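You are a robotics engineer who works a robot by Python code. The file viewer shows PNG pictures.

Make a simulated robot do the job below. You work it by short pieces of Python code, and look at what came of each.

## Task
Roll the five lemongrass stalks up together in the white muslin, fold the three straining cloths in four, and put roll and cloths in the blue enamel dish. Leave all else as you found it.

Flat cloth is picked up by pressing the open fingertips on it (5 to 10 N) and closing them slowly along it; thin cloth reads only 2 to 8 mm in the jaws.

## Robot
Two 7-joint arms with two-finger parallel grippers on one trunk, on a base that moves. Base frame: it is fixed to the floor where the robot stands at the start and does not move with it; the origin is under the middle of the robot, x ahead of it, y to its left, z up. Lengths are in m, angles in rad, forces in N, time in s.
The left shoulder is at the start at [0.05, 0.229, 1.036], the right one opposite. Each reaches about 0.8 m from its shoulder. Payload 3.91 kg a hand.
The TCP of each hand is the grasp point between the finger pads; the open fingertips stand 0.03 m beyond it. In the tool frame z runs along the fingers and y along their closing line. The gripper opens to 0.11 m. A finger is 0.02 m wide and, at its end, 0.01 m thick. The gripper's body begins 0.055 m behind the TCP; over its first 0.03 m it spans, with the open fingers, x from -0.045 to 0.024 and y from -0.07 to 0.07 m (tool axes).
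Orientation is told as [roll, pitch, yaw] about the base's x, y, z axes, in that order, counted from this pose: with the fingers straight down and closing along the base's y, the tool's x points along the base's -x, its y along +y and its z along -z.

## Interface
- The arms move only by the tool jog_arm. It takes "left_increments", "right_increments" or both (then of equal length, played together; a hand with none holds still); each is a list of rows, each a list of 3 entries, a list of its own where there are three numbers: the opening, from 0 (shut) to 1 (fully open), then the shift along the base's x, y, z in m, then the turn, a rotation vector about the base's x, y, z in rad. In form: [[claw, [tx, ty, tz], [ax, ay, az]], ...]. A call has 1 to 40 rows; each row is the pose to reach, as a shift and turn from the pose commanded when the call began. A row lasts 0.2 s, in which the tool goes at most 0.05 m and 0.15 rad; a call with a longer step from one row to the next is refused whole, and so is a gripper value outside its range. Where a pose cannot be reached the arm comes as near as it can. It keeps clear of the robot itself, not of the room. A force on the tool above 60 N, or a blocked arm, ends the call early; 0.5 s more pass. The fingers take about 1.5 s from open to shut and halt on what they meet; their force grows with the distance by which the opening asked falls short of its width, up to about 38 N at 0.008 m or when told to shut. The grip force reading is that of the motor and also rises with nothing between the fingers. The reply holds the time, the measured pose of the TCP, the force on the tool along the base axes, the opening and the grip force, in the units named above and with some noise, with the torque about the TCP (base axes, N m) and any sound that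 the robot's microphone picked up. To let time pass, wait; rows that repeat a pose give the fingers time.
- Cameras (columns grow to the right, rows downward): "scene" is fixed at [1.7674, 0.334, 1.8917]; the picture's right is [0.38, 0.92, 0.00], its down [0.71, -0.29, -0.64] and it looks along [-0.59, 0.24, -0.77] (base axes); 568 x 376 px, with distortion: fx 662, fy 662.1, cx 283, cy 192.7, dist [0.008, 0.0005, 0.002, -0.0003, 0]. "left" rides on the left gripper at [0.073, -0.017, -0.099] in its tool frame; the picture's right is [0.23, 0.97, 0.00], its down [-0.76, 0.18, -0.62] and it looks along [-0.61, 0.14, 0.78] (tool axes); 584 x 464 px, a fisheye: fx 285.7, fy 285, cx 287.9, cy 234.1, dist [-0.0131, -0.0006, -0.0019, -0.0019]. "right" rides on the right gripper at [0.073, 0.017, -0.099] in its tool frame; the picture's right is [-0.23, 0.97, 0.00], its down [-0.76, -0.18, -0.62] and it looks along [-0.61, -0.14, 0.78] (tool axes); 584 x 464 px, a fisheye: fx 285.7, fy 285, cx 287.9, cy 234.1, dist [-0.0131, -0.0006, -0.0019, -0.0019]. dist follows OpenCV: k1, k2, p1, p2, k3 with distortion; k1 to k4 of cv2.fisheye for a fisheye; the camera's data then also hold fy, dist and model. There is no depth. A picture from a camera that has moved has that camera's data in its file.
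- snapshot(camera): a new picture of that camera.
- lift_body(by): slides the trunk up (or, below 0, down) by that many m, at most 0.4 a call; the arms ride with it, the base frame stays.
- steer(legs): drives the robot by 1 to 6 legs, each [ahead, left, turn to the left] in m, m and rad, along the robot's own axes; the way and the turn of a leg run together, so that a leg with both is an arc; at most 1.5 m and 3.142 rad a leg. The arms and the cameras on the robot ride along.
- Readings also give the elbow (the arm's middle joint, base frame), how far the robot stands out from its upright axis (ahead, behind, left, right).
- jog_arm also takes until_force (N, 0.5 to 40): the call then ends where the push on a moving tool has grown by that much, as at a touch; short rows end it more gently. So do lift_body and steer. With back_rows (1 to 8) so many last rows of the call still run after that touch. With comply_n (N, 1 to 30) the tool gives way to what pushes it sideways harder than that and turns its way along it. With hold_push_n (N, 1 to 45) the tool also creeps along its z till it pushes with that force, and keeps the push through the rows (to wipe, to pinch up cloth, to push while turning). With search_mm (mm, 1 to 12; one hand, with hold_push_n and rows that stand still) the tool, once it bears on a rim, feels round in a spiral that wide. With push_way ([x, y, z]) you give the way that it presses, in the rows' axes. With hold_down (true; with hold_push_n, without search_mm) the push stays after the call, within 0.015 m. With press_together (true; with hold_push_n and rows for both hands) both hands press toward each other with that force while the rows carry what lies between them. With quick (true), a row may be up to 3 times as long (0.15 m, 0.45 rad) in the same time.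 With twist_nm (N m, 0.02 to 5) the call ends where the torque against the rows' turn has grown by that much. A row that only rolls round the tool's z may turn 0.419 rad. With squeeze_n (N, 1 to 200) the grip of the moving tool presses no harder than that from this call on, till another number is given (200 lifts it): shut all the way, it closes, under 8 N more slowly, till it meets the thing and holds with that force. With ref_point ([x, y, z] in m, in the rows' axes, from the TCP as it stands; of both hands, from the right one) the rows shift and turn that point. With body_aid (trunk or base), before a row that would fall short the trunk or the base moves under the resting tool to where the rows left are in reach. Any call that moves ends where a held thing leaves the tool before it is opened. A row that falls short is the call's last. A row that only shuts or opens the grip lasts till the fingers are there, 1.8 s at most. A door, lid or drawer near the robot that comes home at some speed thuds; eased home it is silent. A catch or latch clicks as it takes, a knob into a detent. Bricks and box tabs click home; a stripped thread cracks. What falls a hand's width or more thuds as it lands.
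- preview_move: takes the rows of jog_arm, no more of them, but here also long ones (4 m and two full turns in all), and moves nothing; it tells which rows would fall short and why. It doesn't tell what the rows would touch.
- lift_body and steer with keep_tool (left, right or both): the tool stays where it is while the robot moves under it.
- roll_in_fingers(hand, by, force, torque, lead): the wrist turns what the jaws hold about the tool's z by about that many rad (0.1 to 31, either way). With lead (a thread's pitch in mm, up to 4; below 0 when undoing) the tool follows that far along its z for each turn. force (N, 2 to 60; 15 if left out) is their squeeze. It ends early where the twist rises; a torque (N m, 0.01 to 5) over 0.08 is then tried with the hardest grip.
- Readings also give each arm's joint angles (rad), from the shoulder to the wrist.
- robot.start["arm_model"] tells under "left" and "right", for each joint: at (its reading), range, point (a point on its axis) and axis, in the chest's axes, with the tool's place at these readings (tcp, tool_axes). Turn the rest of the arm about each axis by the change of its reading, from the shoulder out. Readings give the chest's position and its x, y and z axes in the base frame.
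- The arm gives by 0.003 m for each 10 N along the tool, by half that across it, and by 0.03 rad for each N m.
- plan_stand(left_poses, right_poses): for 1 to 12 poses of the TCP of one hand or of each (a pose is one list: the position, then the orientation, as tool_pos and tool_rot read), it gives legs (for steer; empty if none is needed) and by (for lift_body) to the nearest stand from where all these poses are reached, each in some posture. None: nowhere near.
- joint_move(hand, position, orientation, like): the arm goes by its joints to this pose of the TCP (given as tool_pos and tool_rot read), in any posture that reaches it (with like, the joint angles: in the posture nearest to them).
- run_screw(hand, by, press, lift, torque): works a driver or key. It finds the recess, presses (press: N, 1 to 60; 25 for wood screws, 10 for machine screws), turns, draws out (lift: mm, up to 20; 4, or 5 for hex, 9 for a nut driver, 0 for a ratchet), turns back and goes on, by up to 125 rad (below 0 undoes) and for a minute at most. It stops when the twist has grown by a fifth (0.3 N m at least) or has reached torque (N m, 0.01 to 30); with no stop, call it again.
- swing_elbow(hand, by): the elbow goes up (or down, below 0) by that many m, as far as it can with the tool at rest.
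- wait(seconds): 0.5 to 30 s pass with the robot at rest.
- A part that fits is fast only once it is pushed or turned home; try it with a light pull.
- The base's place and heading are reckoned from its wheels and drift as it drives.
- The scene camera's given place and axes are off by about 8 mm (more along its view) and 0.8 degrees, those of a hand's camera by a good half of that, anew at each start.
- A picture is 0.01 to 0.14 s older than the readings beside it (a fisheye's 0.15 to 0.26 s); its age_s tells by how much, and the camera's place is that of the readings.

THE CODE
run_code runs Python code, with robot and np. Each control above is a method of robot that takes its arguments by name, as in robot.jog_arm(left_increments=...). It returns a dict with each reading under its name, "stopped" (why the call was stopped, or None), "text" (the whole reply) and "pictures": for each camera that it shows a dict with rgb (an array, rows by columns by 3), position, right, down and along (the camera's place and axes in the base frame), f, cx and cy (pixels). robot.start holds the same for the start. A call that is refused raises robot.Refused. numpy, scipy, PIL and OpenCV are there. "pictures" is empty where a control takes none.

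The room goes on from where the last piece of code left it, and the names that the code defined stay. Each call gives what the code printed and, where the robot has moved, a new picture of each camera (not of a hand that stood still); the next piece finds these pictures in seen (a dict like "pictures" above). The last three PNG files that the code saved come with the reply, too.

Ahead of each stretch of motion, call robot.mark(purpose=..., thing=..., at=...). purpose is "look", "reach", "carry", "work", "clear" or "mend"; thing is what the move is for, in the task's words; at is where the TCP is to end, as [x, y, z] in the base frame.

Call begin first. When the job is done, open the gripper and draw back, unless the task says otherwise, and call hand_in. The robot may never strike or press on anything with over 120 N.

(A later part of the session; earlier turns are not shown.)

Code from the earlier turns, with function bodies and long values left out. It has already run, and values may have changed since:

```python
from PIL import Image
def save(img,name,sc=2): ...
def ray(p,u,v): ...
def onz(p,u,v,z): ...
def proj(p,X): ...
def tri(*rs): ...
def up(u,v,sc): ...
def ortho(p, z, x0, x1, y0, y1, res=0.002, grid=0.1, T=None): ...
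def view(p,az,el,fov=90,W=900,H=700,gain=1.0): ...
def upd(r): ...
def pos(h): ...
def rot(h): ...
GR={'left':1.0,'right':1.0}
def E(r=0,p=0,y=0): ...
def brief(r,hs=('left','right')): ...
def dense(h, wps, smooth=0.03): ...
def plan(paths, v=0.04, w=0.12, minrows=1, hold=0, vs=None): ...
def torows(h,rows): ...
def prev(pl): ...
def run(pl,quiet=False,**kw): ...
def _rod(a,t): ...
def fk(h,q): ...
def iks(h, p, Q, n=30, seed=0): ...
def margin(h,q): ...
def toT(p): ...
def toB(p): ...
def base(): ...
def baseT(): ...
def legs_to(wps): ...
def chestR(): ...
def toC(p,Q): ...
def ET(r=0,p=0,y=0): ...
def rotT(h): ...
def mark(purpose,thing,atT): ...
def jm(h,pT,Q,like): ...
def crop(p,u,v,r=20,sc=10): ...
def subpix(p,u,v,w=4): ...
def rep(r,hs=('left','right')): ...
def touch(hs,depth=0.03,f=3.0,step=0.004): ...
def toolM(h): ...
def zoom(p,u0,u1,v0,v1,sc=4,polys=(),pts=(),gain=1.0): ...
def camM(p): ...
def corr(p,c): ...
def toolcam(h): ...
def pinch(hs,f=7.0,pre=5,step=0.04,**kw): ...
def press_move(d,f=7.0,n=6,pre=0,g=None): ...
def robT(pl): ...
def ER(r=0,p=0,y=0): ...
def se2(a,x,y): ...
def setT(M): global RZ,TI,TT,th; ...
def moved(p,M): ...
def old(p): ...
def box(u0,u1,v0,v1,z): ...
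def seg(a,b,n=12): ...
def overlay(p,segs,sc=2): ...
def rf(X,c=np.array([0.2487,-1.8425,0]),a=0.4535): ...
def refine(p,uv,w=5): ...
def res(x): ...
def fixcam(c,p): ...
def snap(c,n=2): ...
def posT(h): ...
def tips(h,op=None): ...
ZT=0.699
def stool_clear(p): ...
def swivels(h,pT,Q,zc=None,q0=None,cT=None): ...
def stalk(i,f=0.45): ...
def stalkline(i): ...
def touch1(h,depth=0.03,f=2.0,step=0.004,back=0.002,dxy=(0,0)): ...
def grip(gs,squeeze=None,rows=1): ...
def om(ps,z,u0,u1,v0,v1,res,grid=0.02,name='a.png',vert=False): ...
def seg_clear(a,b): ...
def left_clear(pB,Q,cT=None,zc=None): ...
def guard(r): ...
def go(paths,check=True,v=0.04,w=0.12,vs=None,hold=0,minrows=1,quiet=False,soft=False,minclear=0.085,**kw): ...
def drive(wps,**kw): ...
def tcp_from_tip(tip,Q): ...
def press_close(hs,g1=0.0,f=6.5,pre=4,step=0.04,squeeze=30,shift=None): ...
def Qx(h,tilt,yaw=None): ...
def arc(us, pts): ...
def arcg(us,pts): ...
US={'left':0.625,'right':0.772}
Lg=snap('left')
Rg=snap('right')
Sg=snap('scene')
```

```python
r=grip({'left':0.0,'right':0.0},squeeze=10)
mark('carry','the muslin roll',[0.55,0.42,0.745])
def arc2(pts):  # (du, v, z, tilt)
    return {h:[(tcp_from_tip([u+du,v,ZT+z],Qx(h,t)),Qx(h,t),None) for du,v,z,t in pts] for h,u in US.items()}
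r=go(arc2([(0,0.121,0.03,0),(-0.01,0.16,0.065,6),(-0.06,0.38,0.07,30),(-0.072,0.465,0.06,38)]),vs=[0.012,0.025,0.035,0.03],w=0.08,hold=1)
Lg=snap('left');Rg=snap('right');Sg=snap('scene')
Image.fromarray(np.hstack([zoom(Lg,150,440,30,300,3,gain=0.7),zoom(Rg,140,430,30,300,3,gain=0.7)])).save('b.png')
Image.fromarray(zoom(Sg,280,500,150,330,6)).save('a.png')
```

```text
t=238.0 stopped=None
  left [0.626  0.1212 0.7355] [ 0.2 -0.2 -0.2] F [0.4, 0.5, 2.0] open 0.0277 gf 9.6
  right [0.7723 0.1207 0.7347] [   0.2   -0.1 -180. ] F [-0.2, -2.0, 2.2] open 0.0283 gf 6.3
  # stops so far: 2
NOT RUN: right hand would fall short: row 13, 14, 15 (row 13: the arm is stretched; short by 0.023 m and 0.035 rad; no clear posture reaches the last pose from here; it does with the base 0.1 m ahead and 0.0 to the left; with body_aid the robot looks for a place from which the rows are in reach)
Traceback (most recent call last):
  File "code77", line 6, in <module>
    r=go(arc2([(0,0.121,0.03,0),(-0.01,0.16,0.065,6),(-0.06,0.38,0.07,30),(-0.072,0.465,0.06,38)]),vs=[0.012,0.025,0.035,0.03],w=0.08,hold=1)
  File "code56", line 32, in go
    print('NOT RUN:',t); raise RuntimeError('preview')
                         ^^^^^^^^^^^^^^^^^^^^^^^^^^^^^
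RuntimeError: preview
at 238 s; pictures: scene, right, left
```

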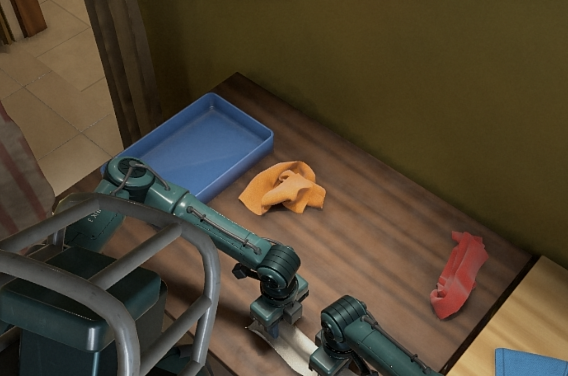

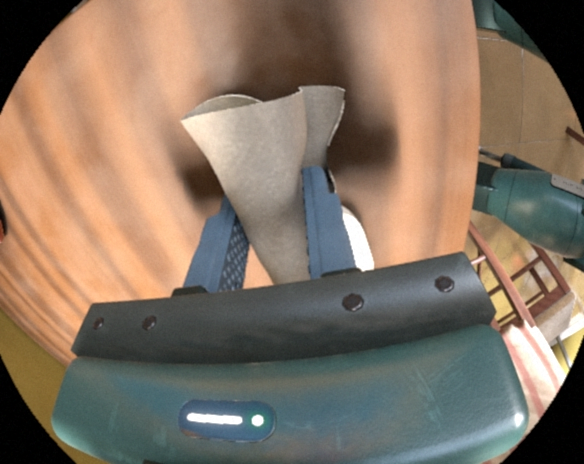

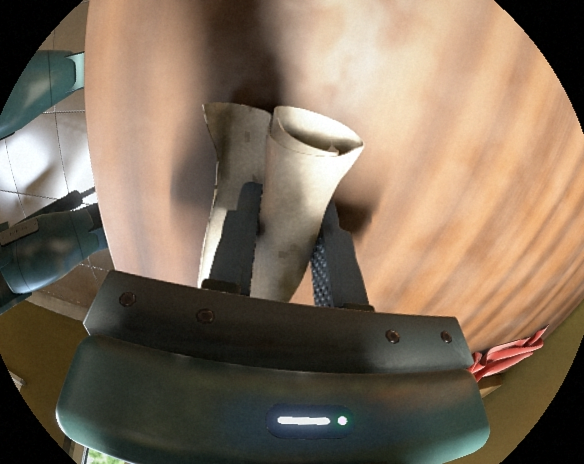

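```python
mark('carry','the muslin roll',[0.56,0.37,0.745])
r=go(arc2([(0,0.121,0.03,0),(-0.01,0.16,0.065,8),(-0.05,0.35,0.07,33),(-0.062,0.432,0.06,42)]),vs=[0.012,0.025,0.035,0.03],w=0.08,hold=1)
Lg=snap('left');Rg=snap('right');Sg=snap('scene')
Image.fromarray(np.hstack([zoom(Lg,150,440,30,300,3,gain=0.7),zoom(Rg,140,430,30,300,3,gain=0.7)])).save('b.png')
Image.fromarray(zoom(Sg,280,500,150,330,6)).save('a.png')
```

```text
t=239.9 stopped=stopped in row 7 (right hand): the held thing left the tool; the commanded pose is now the measured one
  left [0.6045 0.1992 0.7933] [14.   0.3 -0. ] F [0.0, 0.4, -1.6] open 0.0204 gf 9.2
  right [0.7526 0.1996 0.7936] [-14.3   0.2 179.8] F [0.7, -0.4, 0.4] open 0.0076 gf 0.1
  # stops so far: 2
  # stopped in row 7 (right hand): the held thing left the tool; the commanded pose is now the measured one
  elbows [0.3423 0.0209 1.038 ] [1.0354 0.0644 1.049 ]
Traceback (most recent call last):
  File "code78", line 3, in <module>
    r=go(arc2([(0,0.121,0.03,0),(-0.01,0.16,0.065,8),(-0.05,0.35,0.07,33),(-0.062,0.432,0.06,42)]),vs=[0.012,0.025,0.035,0.03],w=0.08,hold=1)
  File "code56", line 35, in go
    if not soft: guard(r)
                 ~~~~~^^^
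  File "code56", line 20, in guard
    if r['stopped'] or 'leant' in r['text']: raise RuntimeError('stop: %s'%r['stopped'])
                                             ^^^^^^^^^^^^^^^^^^^^^^^^^^^^^^^^^^^^^^^^^^^
RuntimeError: stop: stopped in row 7 (right hand): the held thing left the tool; the commanded pose is now the measured one
at 240 s; pictures: scene, right, left
```

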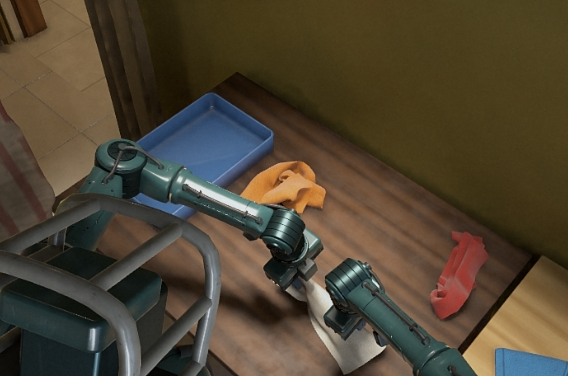

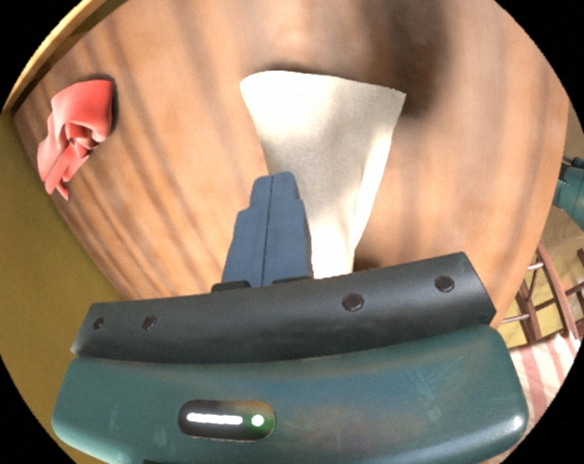

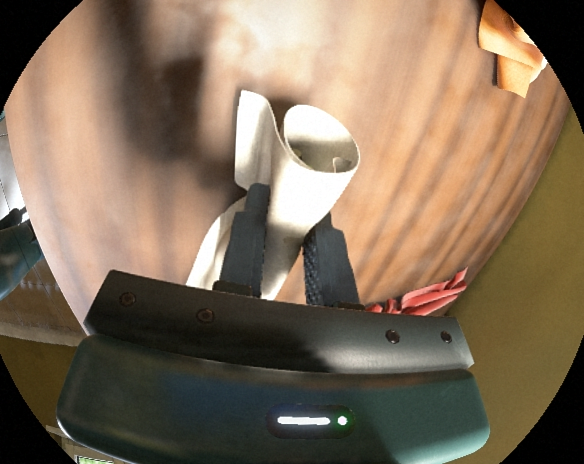

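```python
Lg=snap('left',3);Rg=snap('right',3);Sg=snap('scene',3)
Image.fromarray(np.hstack([zoom(Lg,170,400,70,310,4,gain=0.7),zoom(Rg,210,440,50,290,4,gain=0.6)])).save('b.png')
Image.fromarray(zoom(Sg,260,430,250,376,8)).save('a.png')
om([Lg,Rg,Sg],0.708,0.54,0.86,0.04,0.28,0.0006,name='c.png')
print(upd(robot.wait(seconds=0.5))['text'])
```

```text
clock: 251.4
left_tool_pos: [0.9224, 0.6284, 0.7932]
left_tool_rot: [0.244, 0.006, 0.511]
left_ft_force: [-0.1, 0.3, -1.6]
left_mean force: [-0.06, 0.31, -1.65]
left_torque: [-0.06, 0.03, -0.01]
left_opening: 0.0202
left_finger_force: 8.5
left_joint angles: [1.379, 0.62, -1.688, 1.766, 1.133, -1.297, -0.344]
left_elbow: [0.7809, 0.3449, 1.038]
right_tool_pos: [1.0565, 0.7021, 0.7917]
right_tool_rot: [-0.25, 0.003, -2.634]
right_ft_force: [0.3, -0.5, 0.2]
right_mean force: [0.38, -0.67, 0.13]
right_torque: [0.05, 0.03, 0.0]
right_opening: 0.0
right_finger_force: 0.0
right_joint angles: [1.443, 0.295, -1.775, 1.6, 1.185, -1.288, -0.164]
right_elbow: [1.3641, 0.722, 1.049]
trunk travel left (down, up): [-0.311, 0.192]
robot x, y, heading: [1.272, 0.2742, 2.087]
stands out: [0.52, 0.3, 0.45, 0.36]
chest position: [1.2751, 0.2696, 1.0908]
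chest axes: [[-0.4927, 0.8702, -0.0001], [-0.8702, -0.4927, 0.0], [0.0, 0.0001, 1.0]]
stops so far: 2
at 252 s; pictures: scene, b.png, a.png, c.png
```

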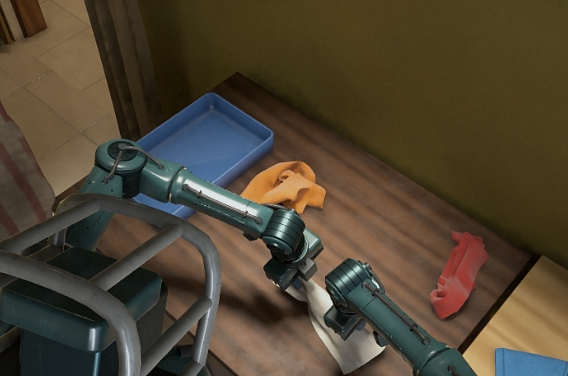

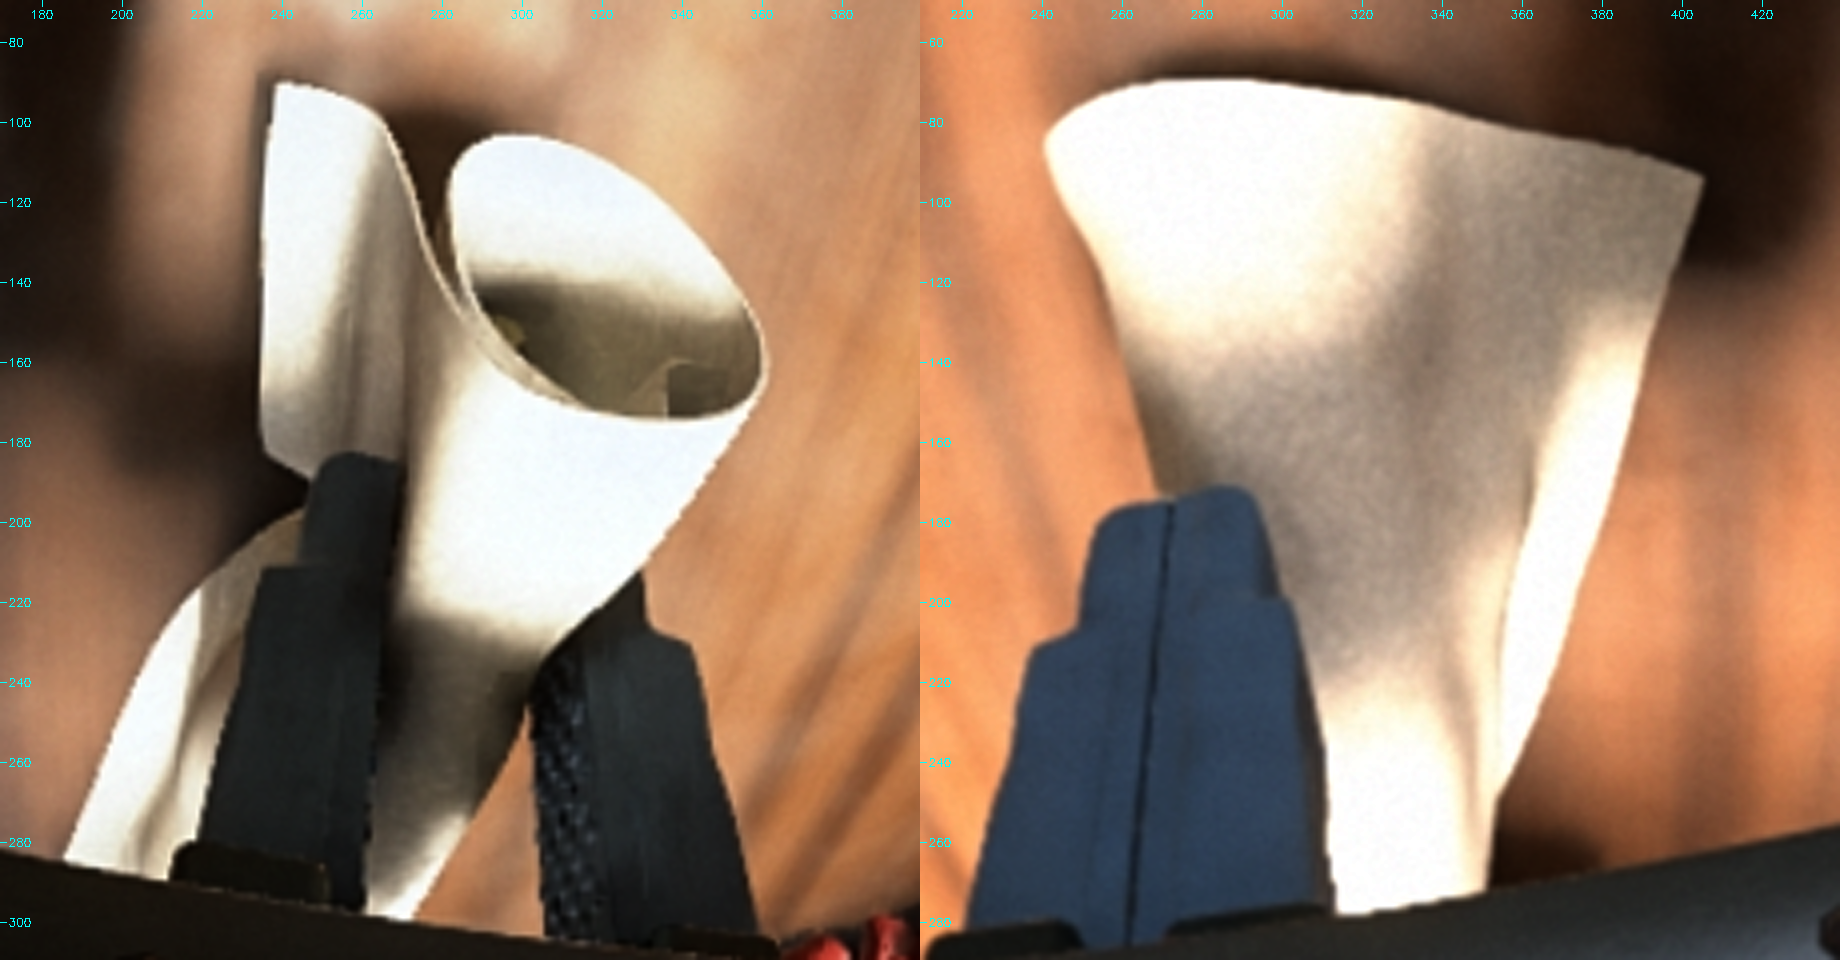

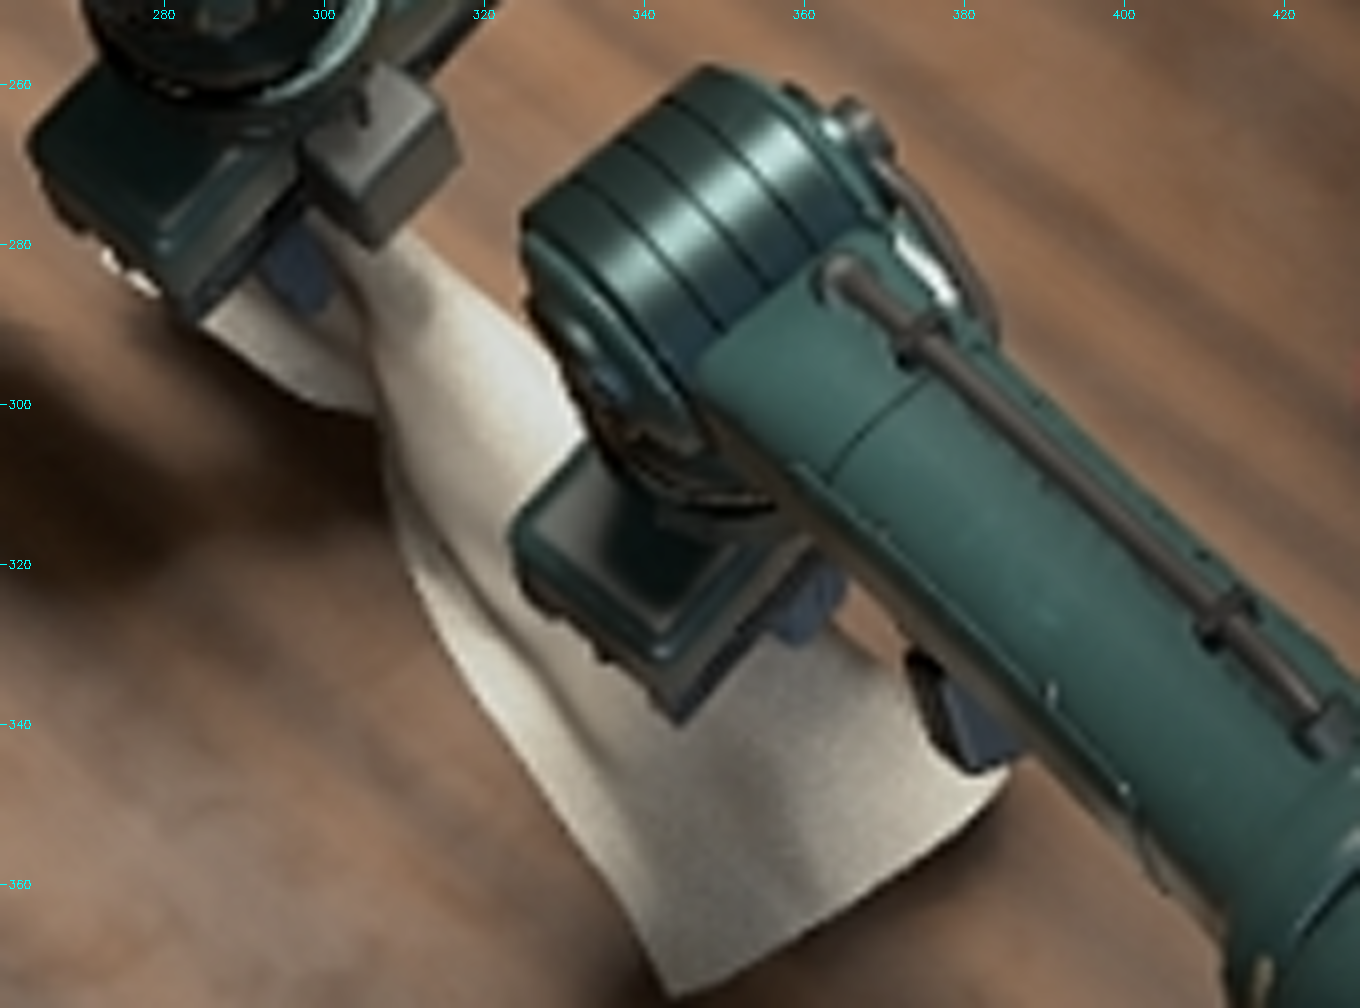

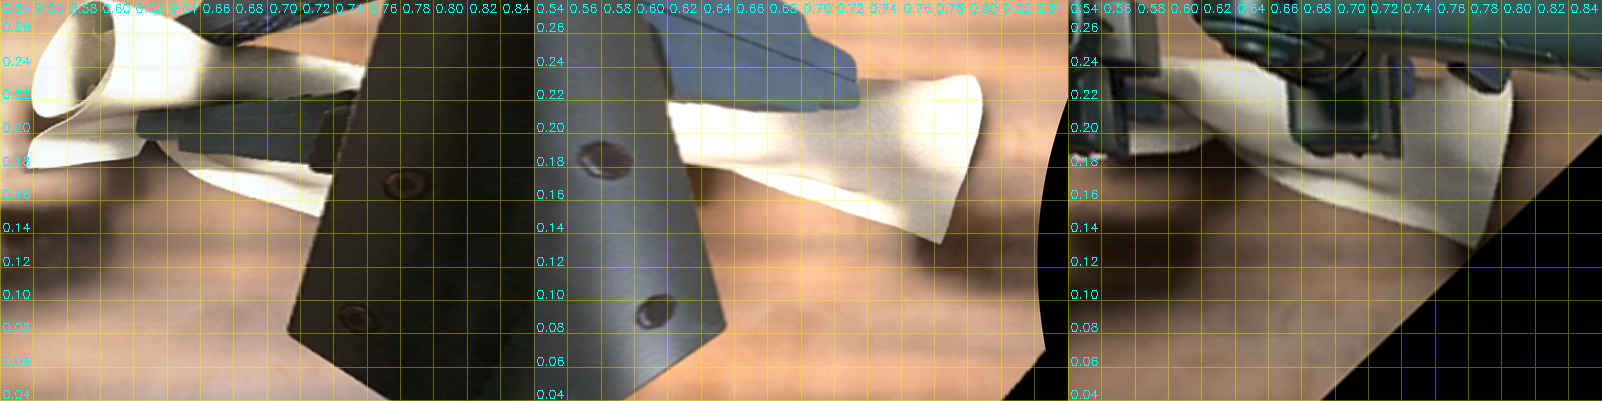

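```python
def T3(*obs):
    X,e=tri(*[ray(p,u,v) for p,u,v in obs]); return toT(X),np.round(e,4)
print(T3((Rg,405.5,94),(Sg,344,374)))
print(T3((Rg,241,85),(Sg,385.5,347)))
print(T3((Rg,290,69),(Sg,373,358)))
for z in(0.71,0.72,0.73,0.74):
    print(z,[toT(onz(Rg,*q,z))[:2] for q in[(268,185),(355,240),(380,190),(241,85)]],[toT(onz(Sg,*q,z))[:2] for q in[(366,329),(330,292)]])
```

```text
(array([0.7831, 0.1335, 0.7048]), array([0.0003, 0.0003]))
(array([0.7989, 0.2479, 0.6749]), array([0.002, 0.002]))
(array([0.8034, 0.2013, 0.6984]), array([0.0028, 0.0028]))
0.71 [array([0.7261, 0.2358]), array([0.6706, 0.1761]), array([0.717 , 0.1545]), array([0.8032, 0.2336])] [array([0.7554, 0.2329]), array([0.6486, 0.2477])]
0.72 [array([0.7318, 0.231 ]), array([0.6795, 0.1747]), array([0.7232, 0.1544]), array([0.8044, 0.2289])] [array([0.7581, 0.2281]), array([0.6523, 0.2428])]
0.73 [array([0.7375, 0.2262]), array([0.6885, 0.1734]), array([0.7294, 0.1543]), array([0.8056, 0.2242])] [array([0.7609, 0.2233]), array([0.6559, 0.2378])]
0.74 [array([0.7431, 0.2213]), array([0.6974, 0.172 ]), array([0.7356, 0.1543]), array([0.8068, 0.2195])] [array([0.7636, 0.2185]), array([0.6596, 0.2329])]
at 252 s; pictures: none, as the robot has not moved
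```

```python
mark('mend','the muslin roll',[0.755,0.205,0.733])
r=go({'right':[([0.756,0.202,0.785],Qx('right',4),0.7),([0.756,0.203,0.765],Qx('right',0),0.7),([0.756,0.203,0.7335],None,0.7)]},vs=[0.002,0.01,0.01],hold=1,squeeze_n=10)
r=go({'right':[([0.756,0.207,0.7335],None,0.25)]},v=0.0005,hold=1,soft=True)
Lg=snap('left');Rg=snap('right');Sg=snap('scene')
Image.fromarray(np.hstack([zoom(Lg,150,440,30,300,3,gain=0.7),zoom(Rg,140,430,30,300,3,gain=0.7)])).save('b.png');rep(r)
```

```text
t=255.7 stopped=None
  right [0.7559 0.2028 0.7332] [   0.1    0.1 -180. ] F [0.0, -0.4, 0.4] open 0.077 gf 0.0
  # stops so far: 2
  elbows [0.3423 0.0209 1.038 ] [1.0113 0.0607 1.008 ]
t=260.7 stopped=None
  right [0.7558 0.2068 0.7337] [   0.1    0.1 -179.9] F [0.7, -0.5, 0.6] open 0.0283 gf 6.9
  # stops so far: 2
  elbows [0.3423 0.0209 1.038 ] [1.0091 0.0606 1.008 ]
t=260.7 stopped=None
  left [0.6044 0.1988 0.7933] [13.9  0.3 -0.1] F [-0.1, 0.0, -1.5] open 0.0202 gf 7.4
  right [0.7558 0.2068 0.7337] [   0.1    0.1 -179.9] F [0.7, -0.5, 0.6] open 0.0283 gf 6.9
  # stops so far: 2
at 264 s; pictures: scene, right, b.png
```

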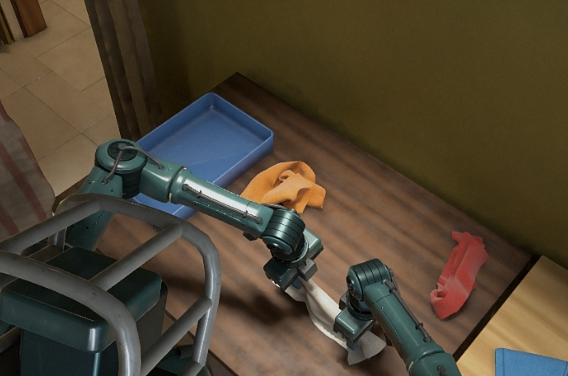

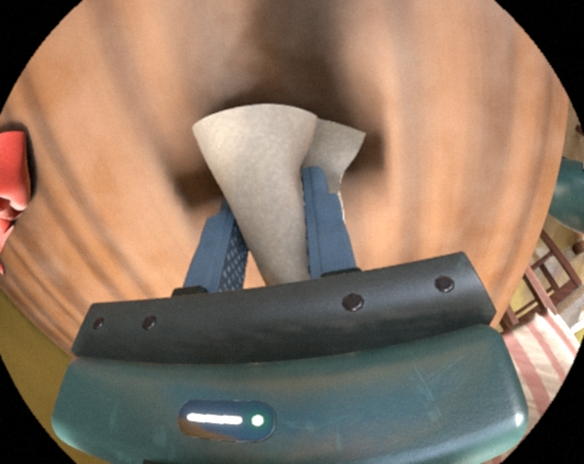

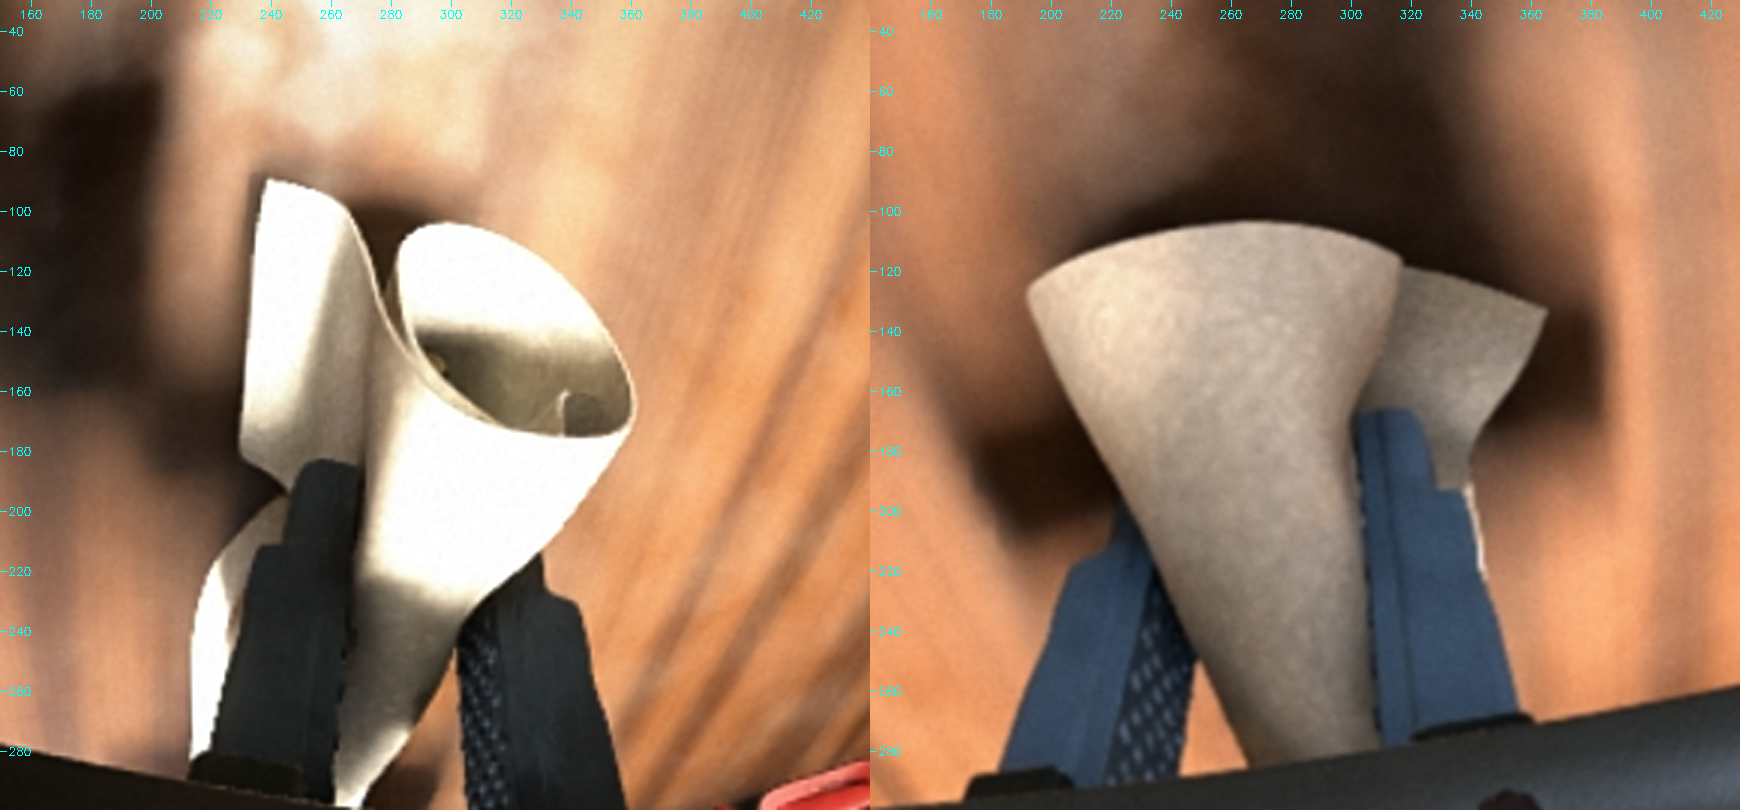

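```python
def two(pts):  # (uL, vL, zL, tL, uR, vR, zR, tR)
    return {'left':[(tcp_from_tip([p[0],p[1],ZT+p[2]],Qx('left',p[3])),Qx('left',p[3]),None) for p in pts],
            'right':[(tcp_from_tip([p[4],p[5],ZT+p[6]],Qx('right',p[7])),Qx('right',p[7]),None) for p in pts]}
mark('carry','the muslin roll',[0.555,0.37,0.745])
r=go(two([(0.602,0.21,0.06,20,0.762,0.212,0.035,14),(0.595,0.25,0.06,32,0.756,0.25,0.052,32),(0.562,0.40,0.066,50,0.723,0.40,0.06,50),(0.555,0.445,0.066,55,0.716,0.445,0.06,55)]),vs=[0.01,0.018,0.028,0.025],w=0.08,hold=1)
Lg=snap('left');Rg=snap('right');Sg=snap('scene')
Image.fromarray(np.hstack([zoom(Lg,150,440,30,300,3,gain=0.7),zoom(Rg,140,430,30,300,3,gain=0.7)])).save('b.png')
```

```text
t=266.6 stopped=stopped in row 4 (right hand): the held thing left the tool; the commanded pose is now the measured one
  left [0.6028 0.1997 0.7883] [18.6  0.1  0.1] F [0.0, -0.2, -1.3] open 0.0196 gf 6.1
  right [0.7604 0.2052 0.756 ] [ -10.9    0.  -179.9] F [0.2, 0.1, -1.0] open 0.0269 gf 0.4
  # stops so far: 2
  # stopped in row 4 (right hand): the held thing left the tool; the commanded pose is now the measured one
  elbows [0.3362 0.0164 1.0341] [1.0323 0.0613 1.0289]
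Traceback (most recent call last):
  File "code82", line 6, in <module>
    r=go(two([(0.602,0.21,0.06,20,0.762,0.212,0.035,14),(0.595,0.25,0.06,32,0.756,0.25,0.052,32),(0.562,0.40,0.066,50,0.723,0.40,0.06,50),(0.555,0.445,0.066,55,0.716,0.445,0.06,55)]),vs=[0.01,0.018,0.028,0.025],w=0.08,hold=1)
  File "code56", line 35, in go
    if not soft: guard(r)
                 ~~~~~^^^
  File "code56", line 20, in guard
    if r['stopped'] or 'leant' in r['text']: raise RuntimeError('stop: %s'%r['stopped'])
                                             ^^^^^^^^^^^^^^^^^^^^^^^^^^^^^^^^^^^^^^^^^^^
RuntimeError: stop: stopped in row 4 (right hand): the held thing left the tool; the commanded pose is now the measured one
at 267 s; pictures: scene, right, left
```

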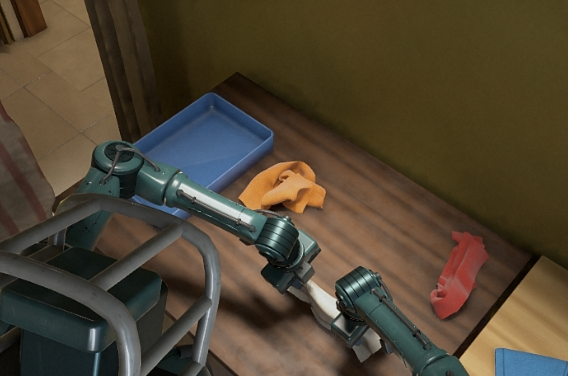

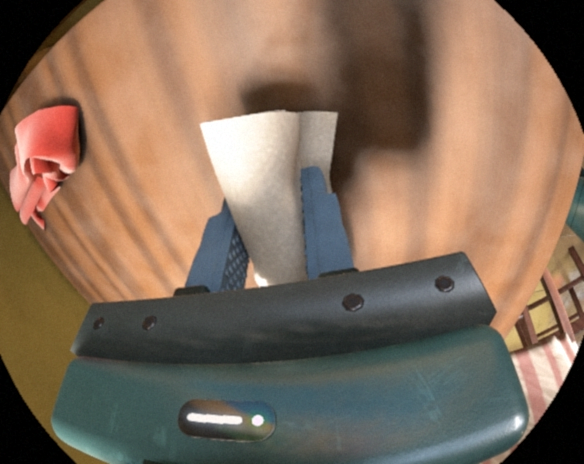

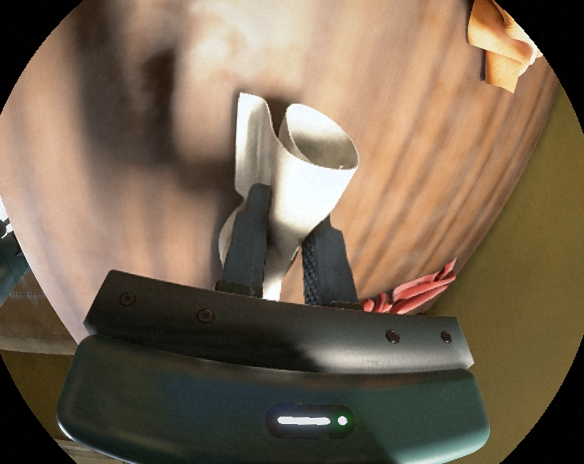

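```python
GR['left']=0.0;GR['right']=0.25
r=grip({'right':0.14},squeeze=10)
r=go(two([(0.602,0.21,0.056,30,0.762,0.212,0.042,28),(0.600,0.22,0.056,42,0.761,0.22,0.05,42)]),v=0.01,w=0.08,soft=True)
Lg=snap('left');Rg=snap('right')
Image.fromarray(np.hstack([zoom(Lg,150,440,30,300,3,gain=0.7),zoom(Rg,140,430,30,300,3,gain=0.7)])).save('b.png')
```

```text
t=271.8 stopped=None
  right [0.7604 0.2061 0.7557] [ -10.8    0.1 -179.9] F [-0.4, 0.5, 0.2] open 0.0241 gf 8.7
  # stops so far: 2
t=274.5 stopped=None
  left [0.5999 0.1996 0.7786] [42.3 -0.4 -0. ] F [1.8, 0.0, -1.7] open 0.0168 gf 6.3
  right [0.7603 0.1989 0.7714] [ -42.2   -0.3 -180. ] F [-1.5, -0.4, -0.1] open 0.0252 gf 9.2
  # stops so far: 2
  elbows [ 0.3207 -0.0035  1.006 ] [1.0429 0.0577 1.025 ]
at 275 s; pictures: scene, right, left, b.png
```

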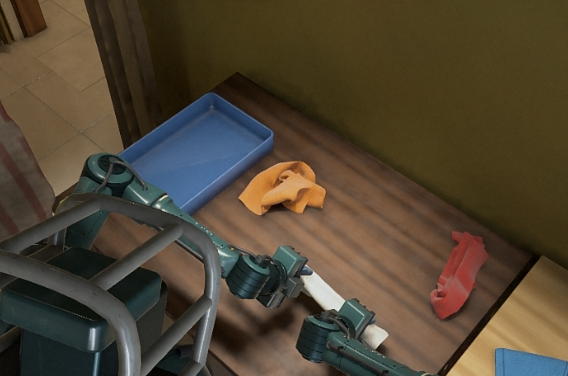

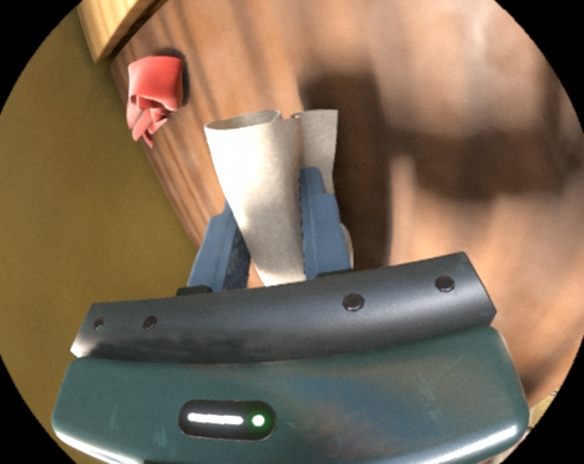

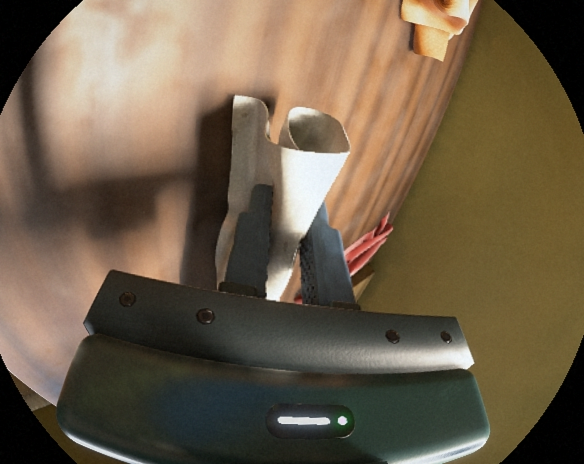

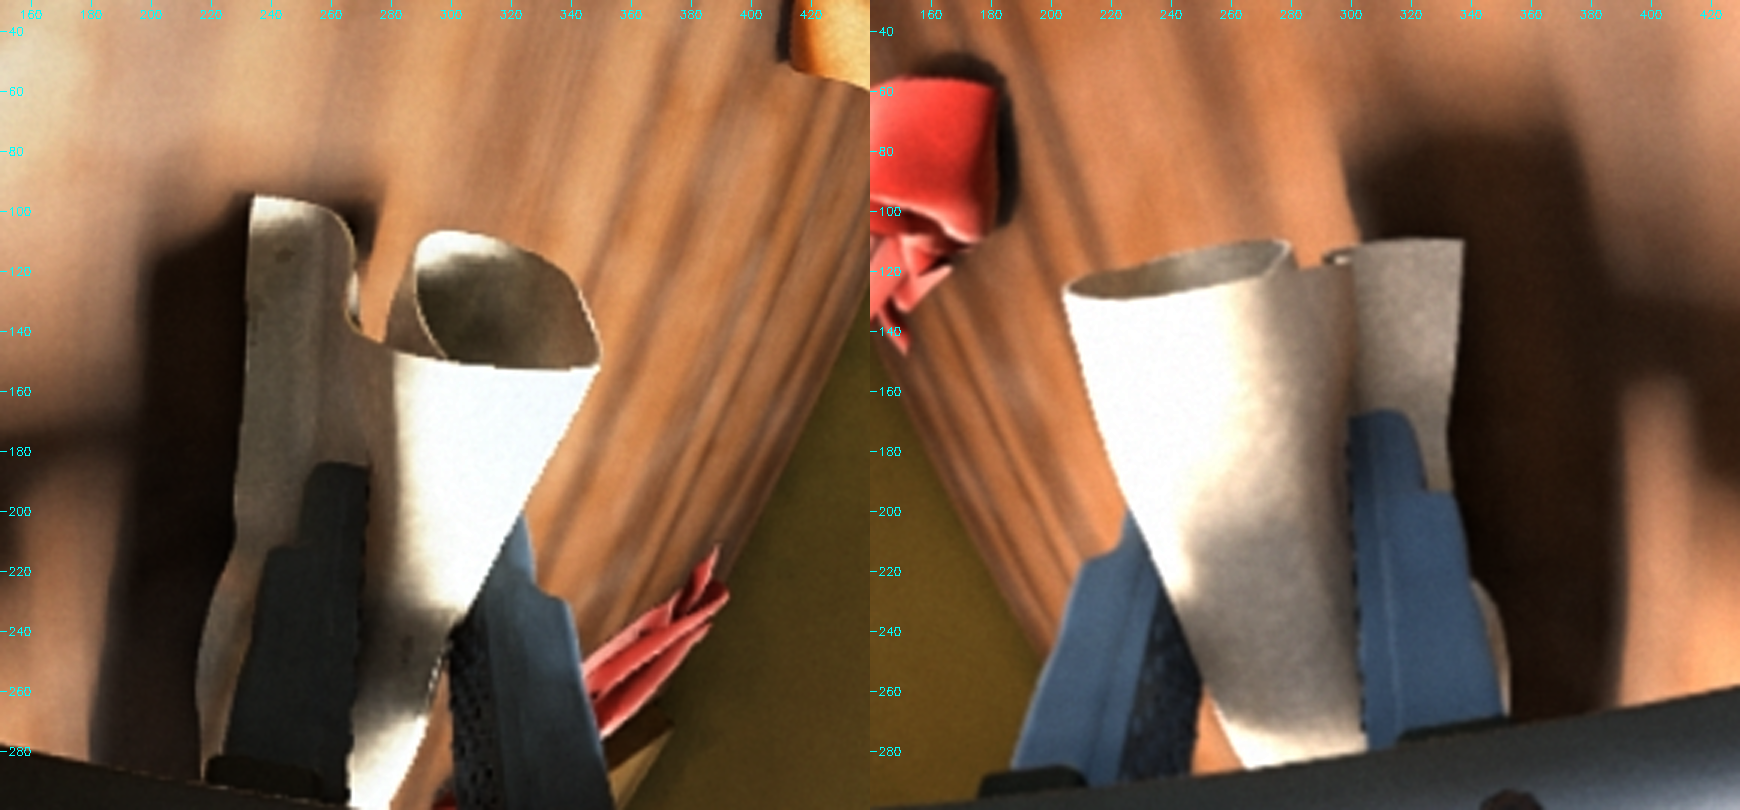

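```python
r=go(two([(0.595,0.25,0.062,46,0.754,0.25,0.058,46),(0.556,0.44,0.062,53,0.715,0.44,0.058,53),(0.556,0.445,0.048,54,0.715,0.445,0.046,54)]),vs=[0.02,0.028,0.01],w=0.08,soft=True)
assert not r['stopped']
r=go(two([(0.556,0.425,0.033,54,0.715,0.425,0.033,54),(0.556,0.40,0.026,54,0.715,0.40,0.027,54),(0.556,0.385,0.023,52,0.715,0.385,0.025,52)]),v=0.009,w=0.08,soft=True,hold=1)
Lg=snap('left');Rg=snap('right');Sg=snap('scene')
Image.fromarray(np.hstack([zoom(Lg,150,440,30,300,3,gain=0.8),zoom(Rg,140,430,30,300,3,gain=0.8)])).save('b.png')
```

```text
t=277.3 stopped=None
  left [0.5555 0.4222 0.7645] [53.7  0.2  0.2] F [-1.9, -0.7, -0.7] open 0.0168 gf 6.8
  right [0.7165 0.4213 0.7634] [-53.6   0.3 179.8] F [2.4, 0.1, -0.9] open 0.0224 gf 8.3
  # stops so far: 2
  elbows [0.4028 0.041  0.998 ] [0.894  0.0497 0.99  ]
t=279.8 stopped=None
  left [0.5555 0.3611 0.7421] [52.8 -0.2  0.4] F [-2.4, -0.5, 2.8] open 0.0168 gf 6.3
  right [0.714  0.3609 0.7418] [-52.5   0.  179.9] F [2.9, 0.4, -0.9] open 0.0224 gf 7.1
  # stops so far: 2
  elbows [0.3641 0.0168 0.984 ] [0.9402 0.0583 0.9919]
at 283 s; pictures: scene, right, left, b.png
```

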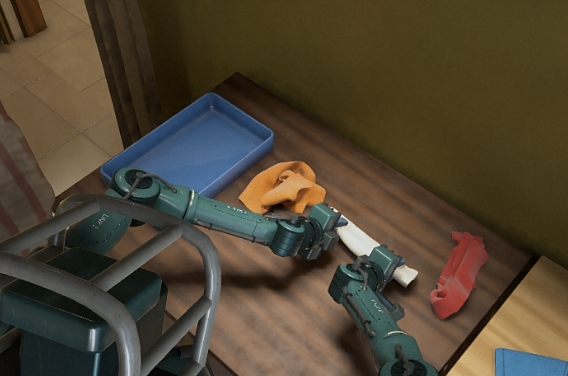

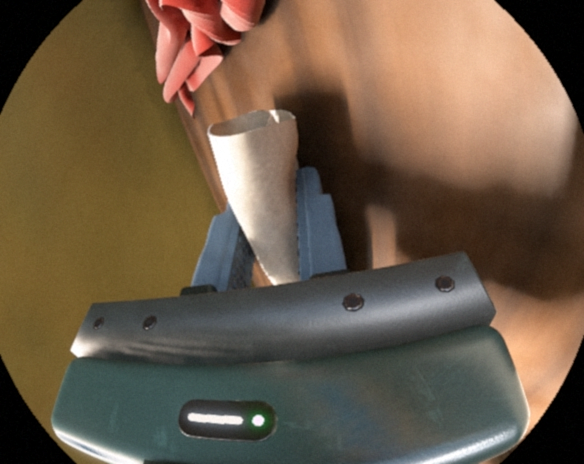

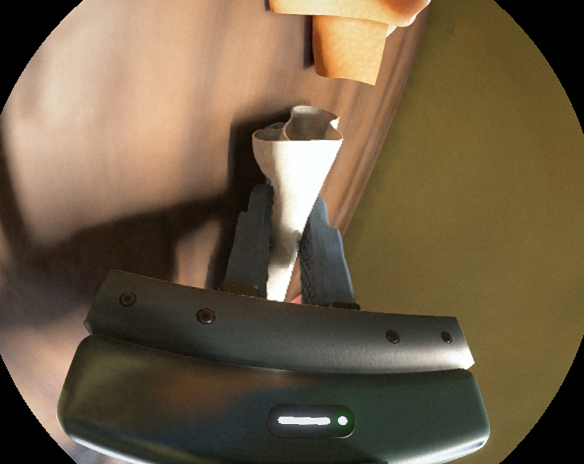

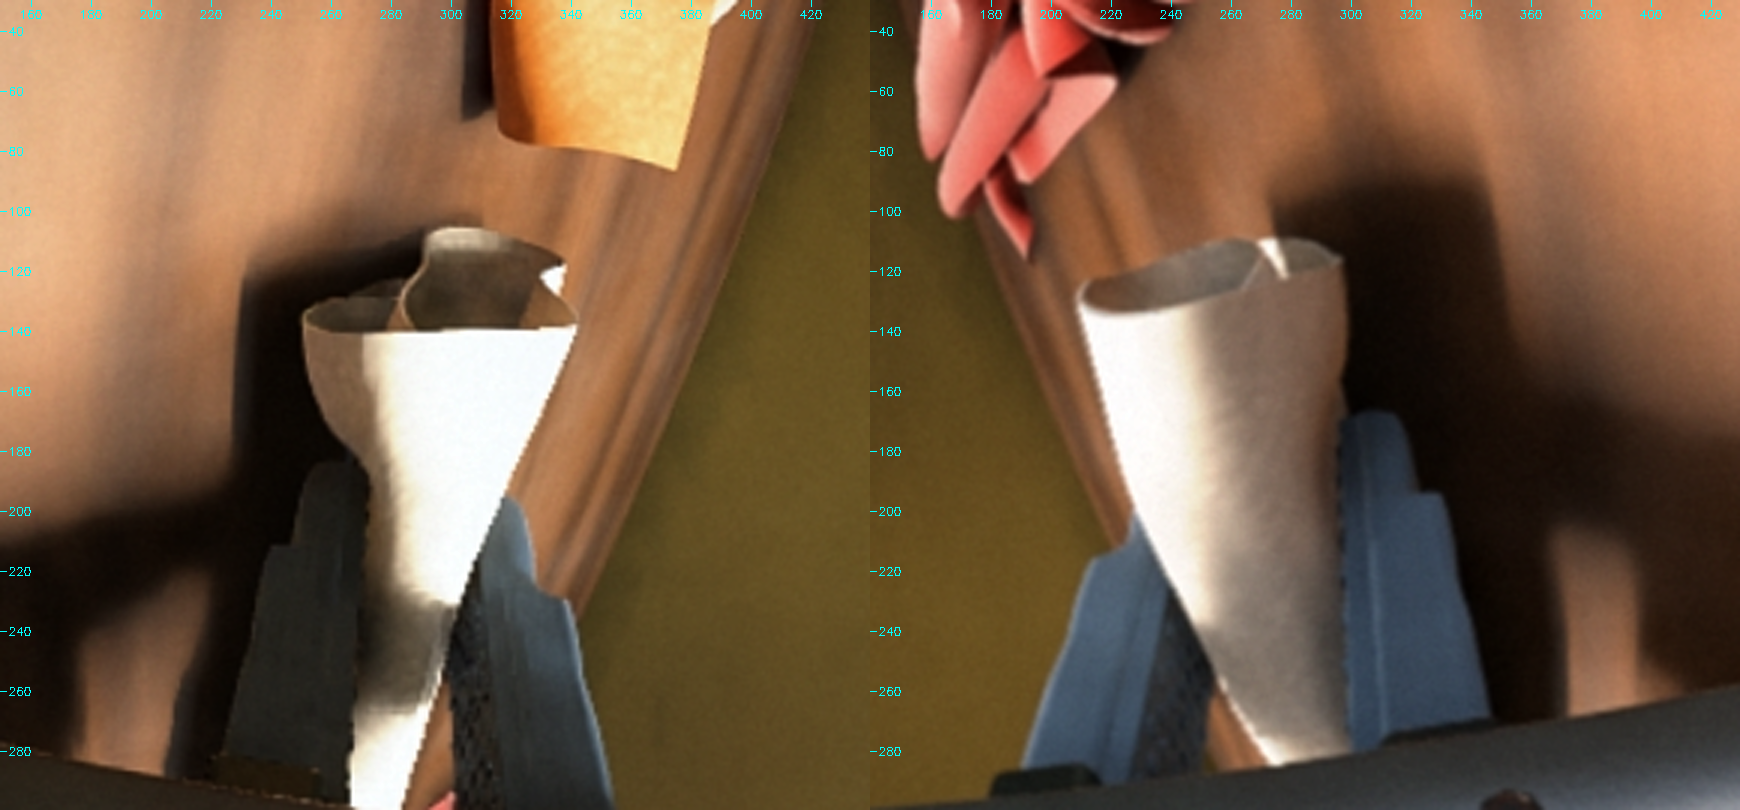

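```python
pl_=posT('left');pr_=posT('right')
mark('clear','the muslin roll',pl_+[0,-0.08,0.07])
GR['left']=0.155;GR['right']=0.205
d1=np.array([0,0.004,0.005]);dz=np.array([0,-0.788,0.616])
r=go({'left':[(pl_+d1,None,0.30),(pl_+d1+dz*0.045,None,0.32),(pl_+d1+dz*0.09+[0,0,0.01],Qx('left',40),0.4)],'right':[(pr_+d1,None,0.35),(pr_+d1+dz*0.045,None,0.37),(pr_+d1+dz*0.09+[0,0,0.01],Qx('right',40),0.45)]},vs=[0.0015,0.008,0.02],soft=True)
Lg=snap('left');Rg=snap('right');Sg=snap('scene')
om([Lg,Rg,Sg],0.712,0.47,0.80,0.30,0.50,0.0006)
Image.fromarray(zoom(Sg,290,450,180,320,7)).save('b.png')
```

```text
t=288.8 stopped=None
  left [0.5561 0.2936 0.8105] [39.4  0.1 -0.4] F [0.0, 0.0, -0.9] open 0.0448 gf 0.1
  right [0.7141 0.2935 0.8132] [ -39.9    0.  -179.7] F [0.2, -0.3, 0.4] open 0.0479 gf 0.1
  # stops so far: 2
  elbows [0.3199 0.0048 1.0371] [0.9886 0.0709 1.0479]
at 289 s; pictures: scene, right, left, a.png, b.png
```

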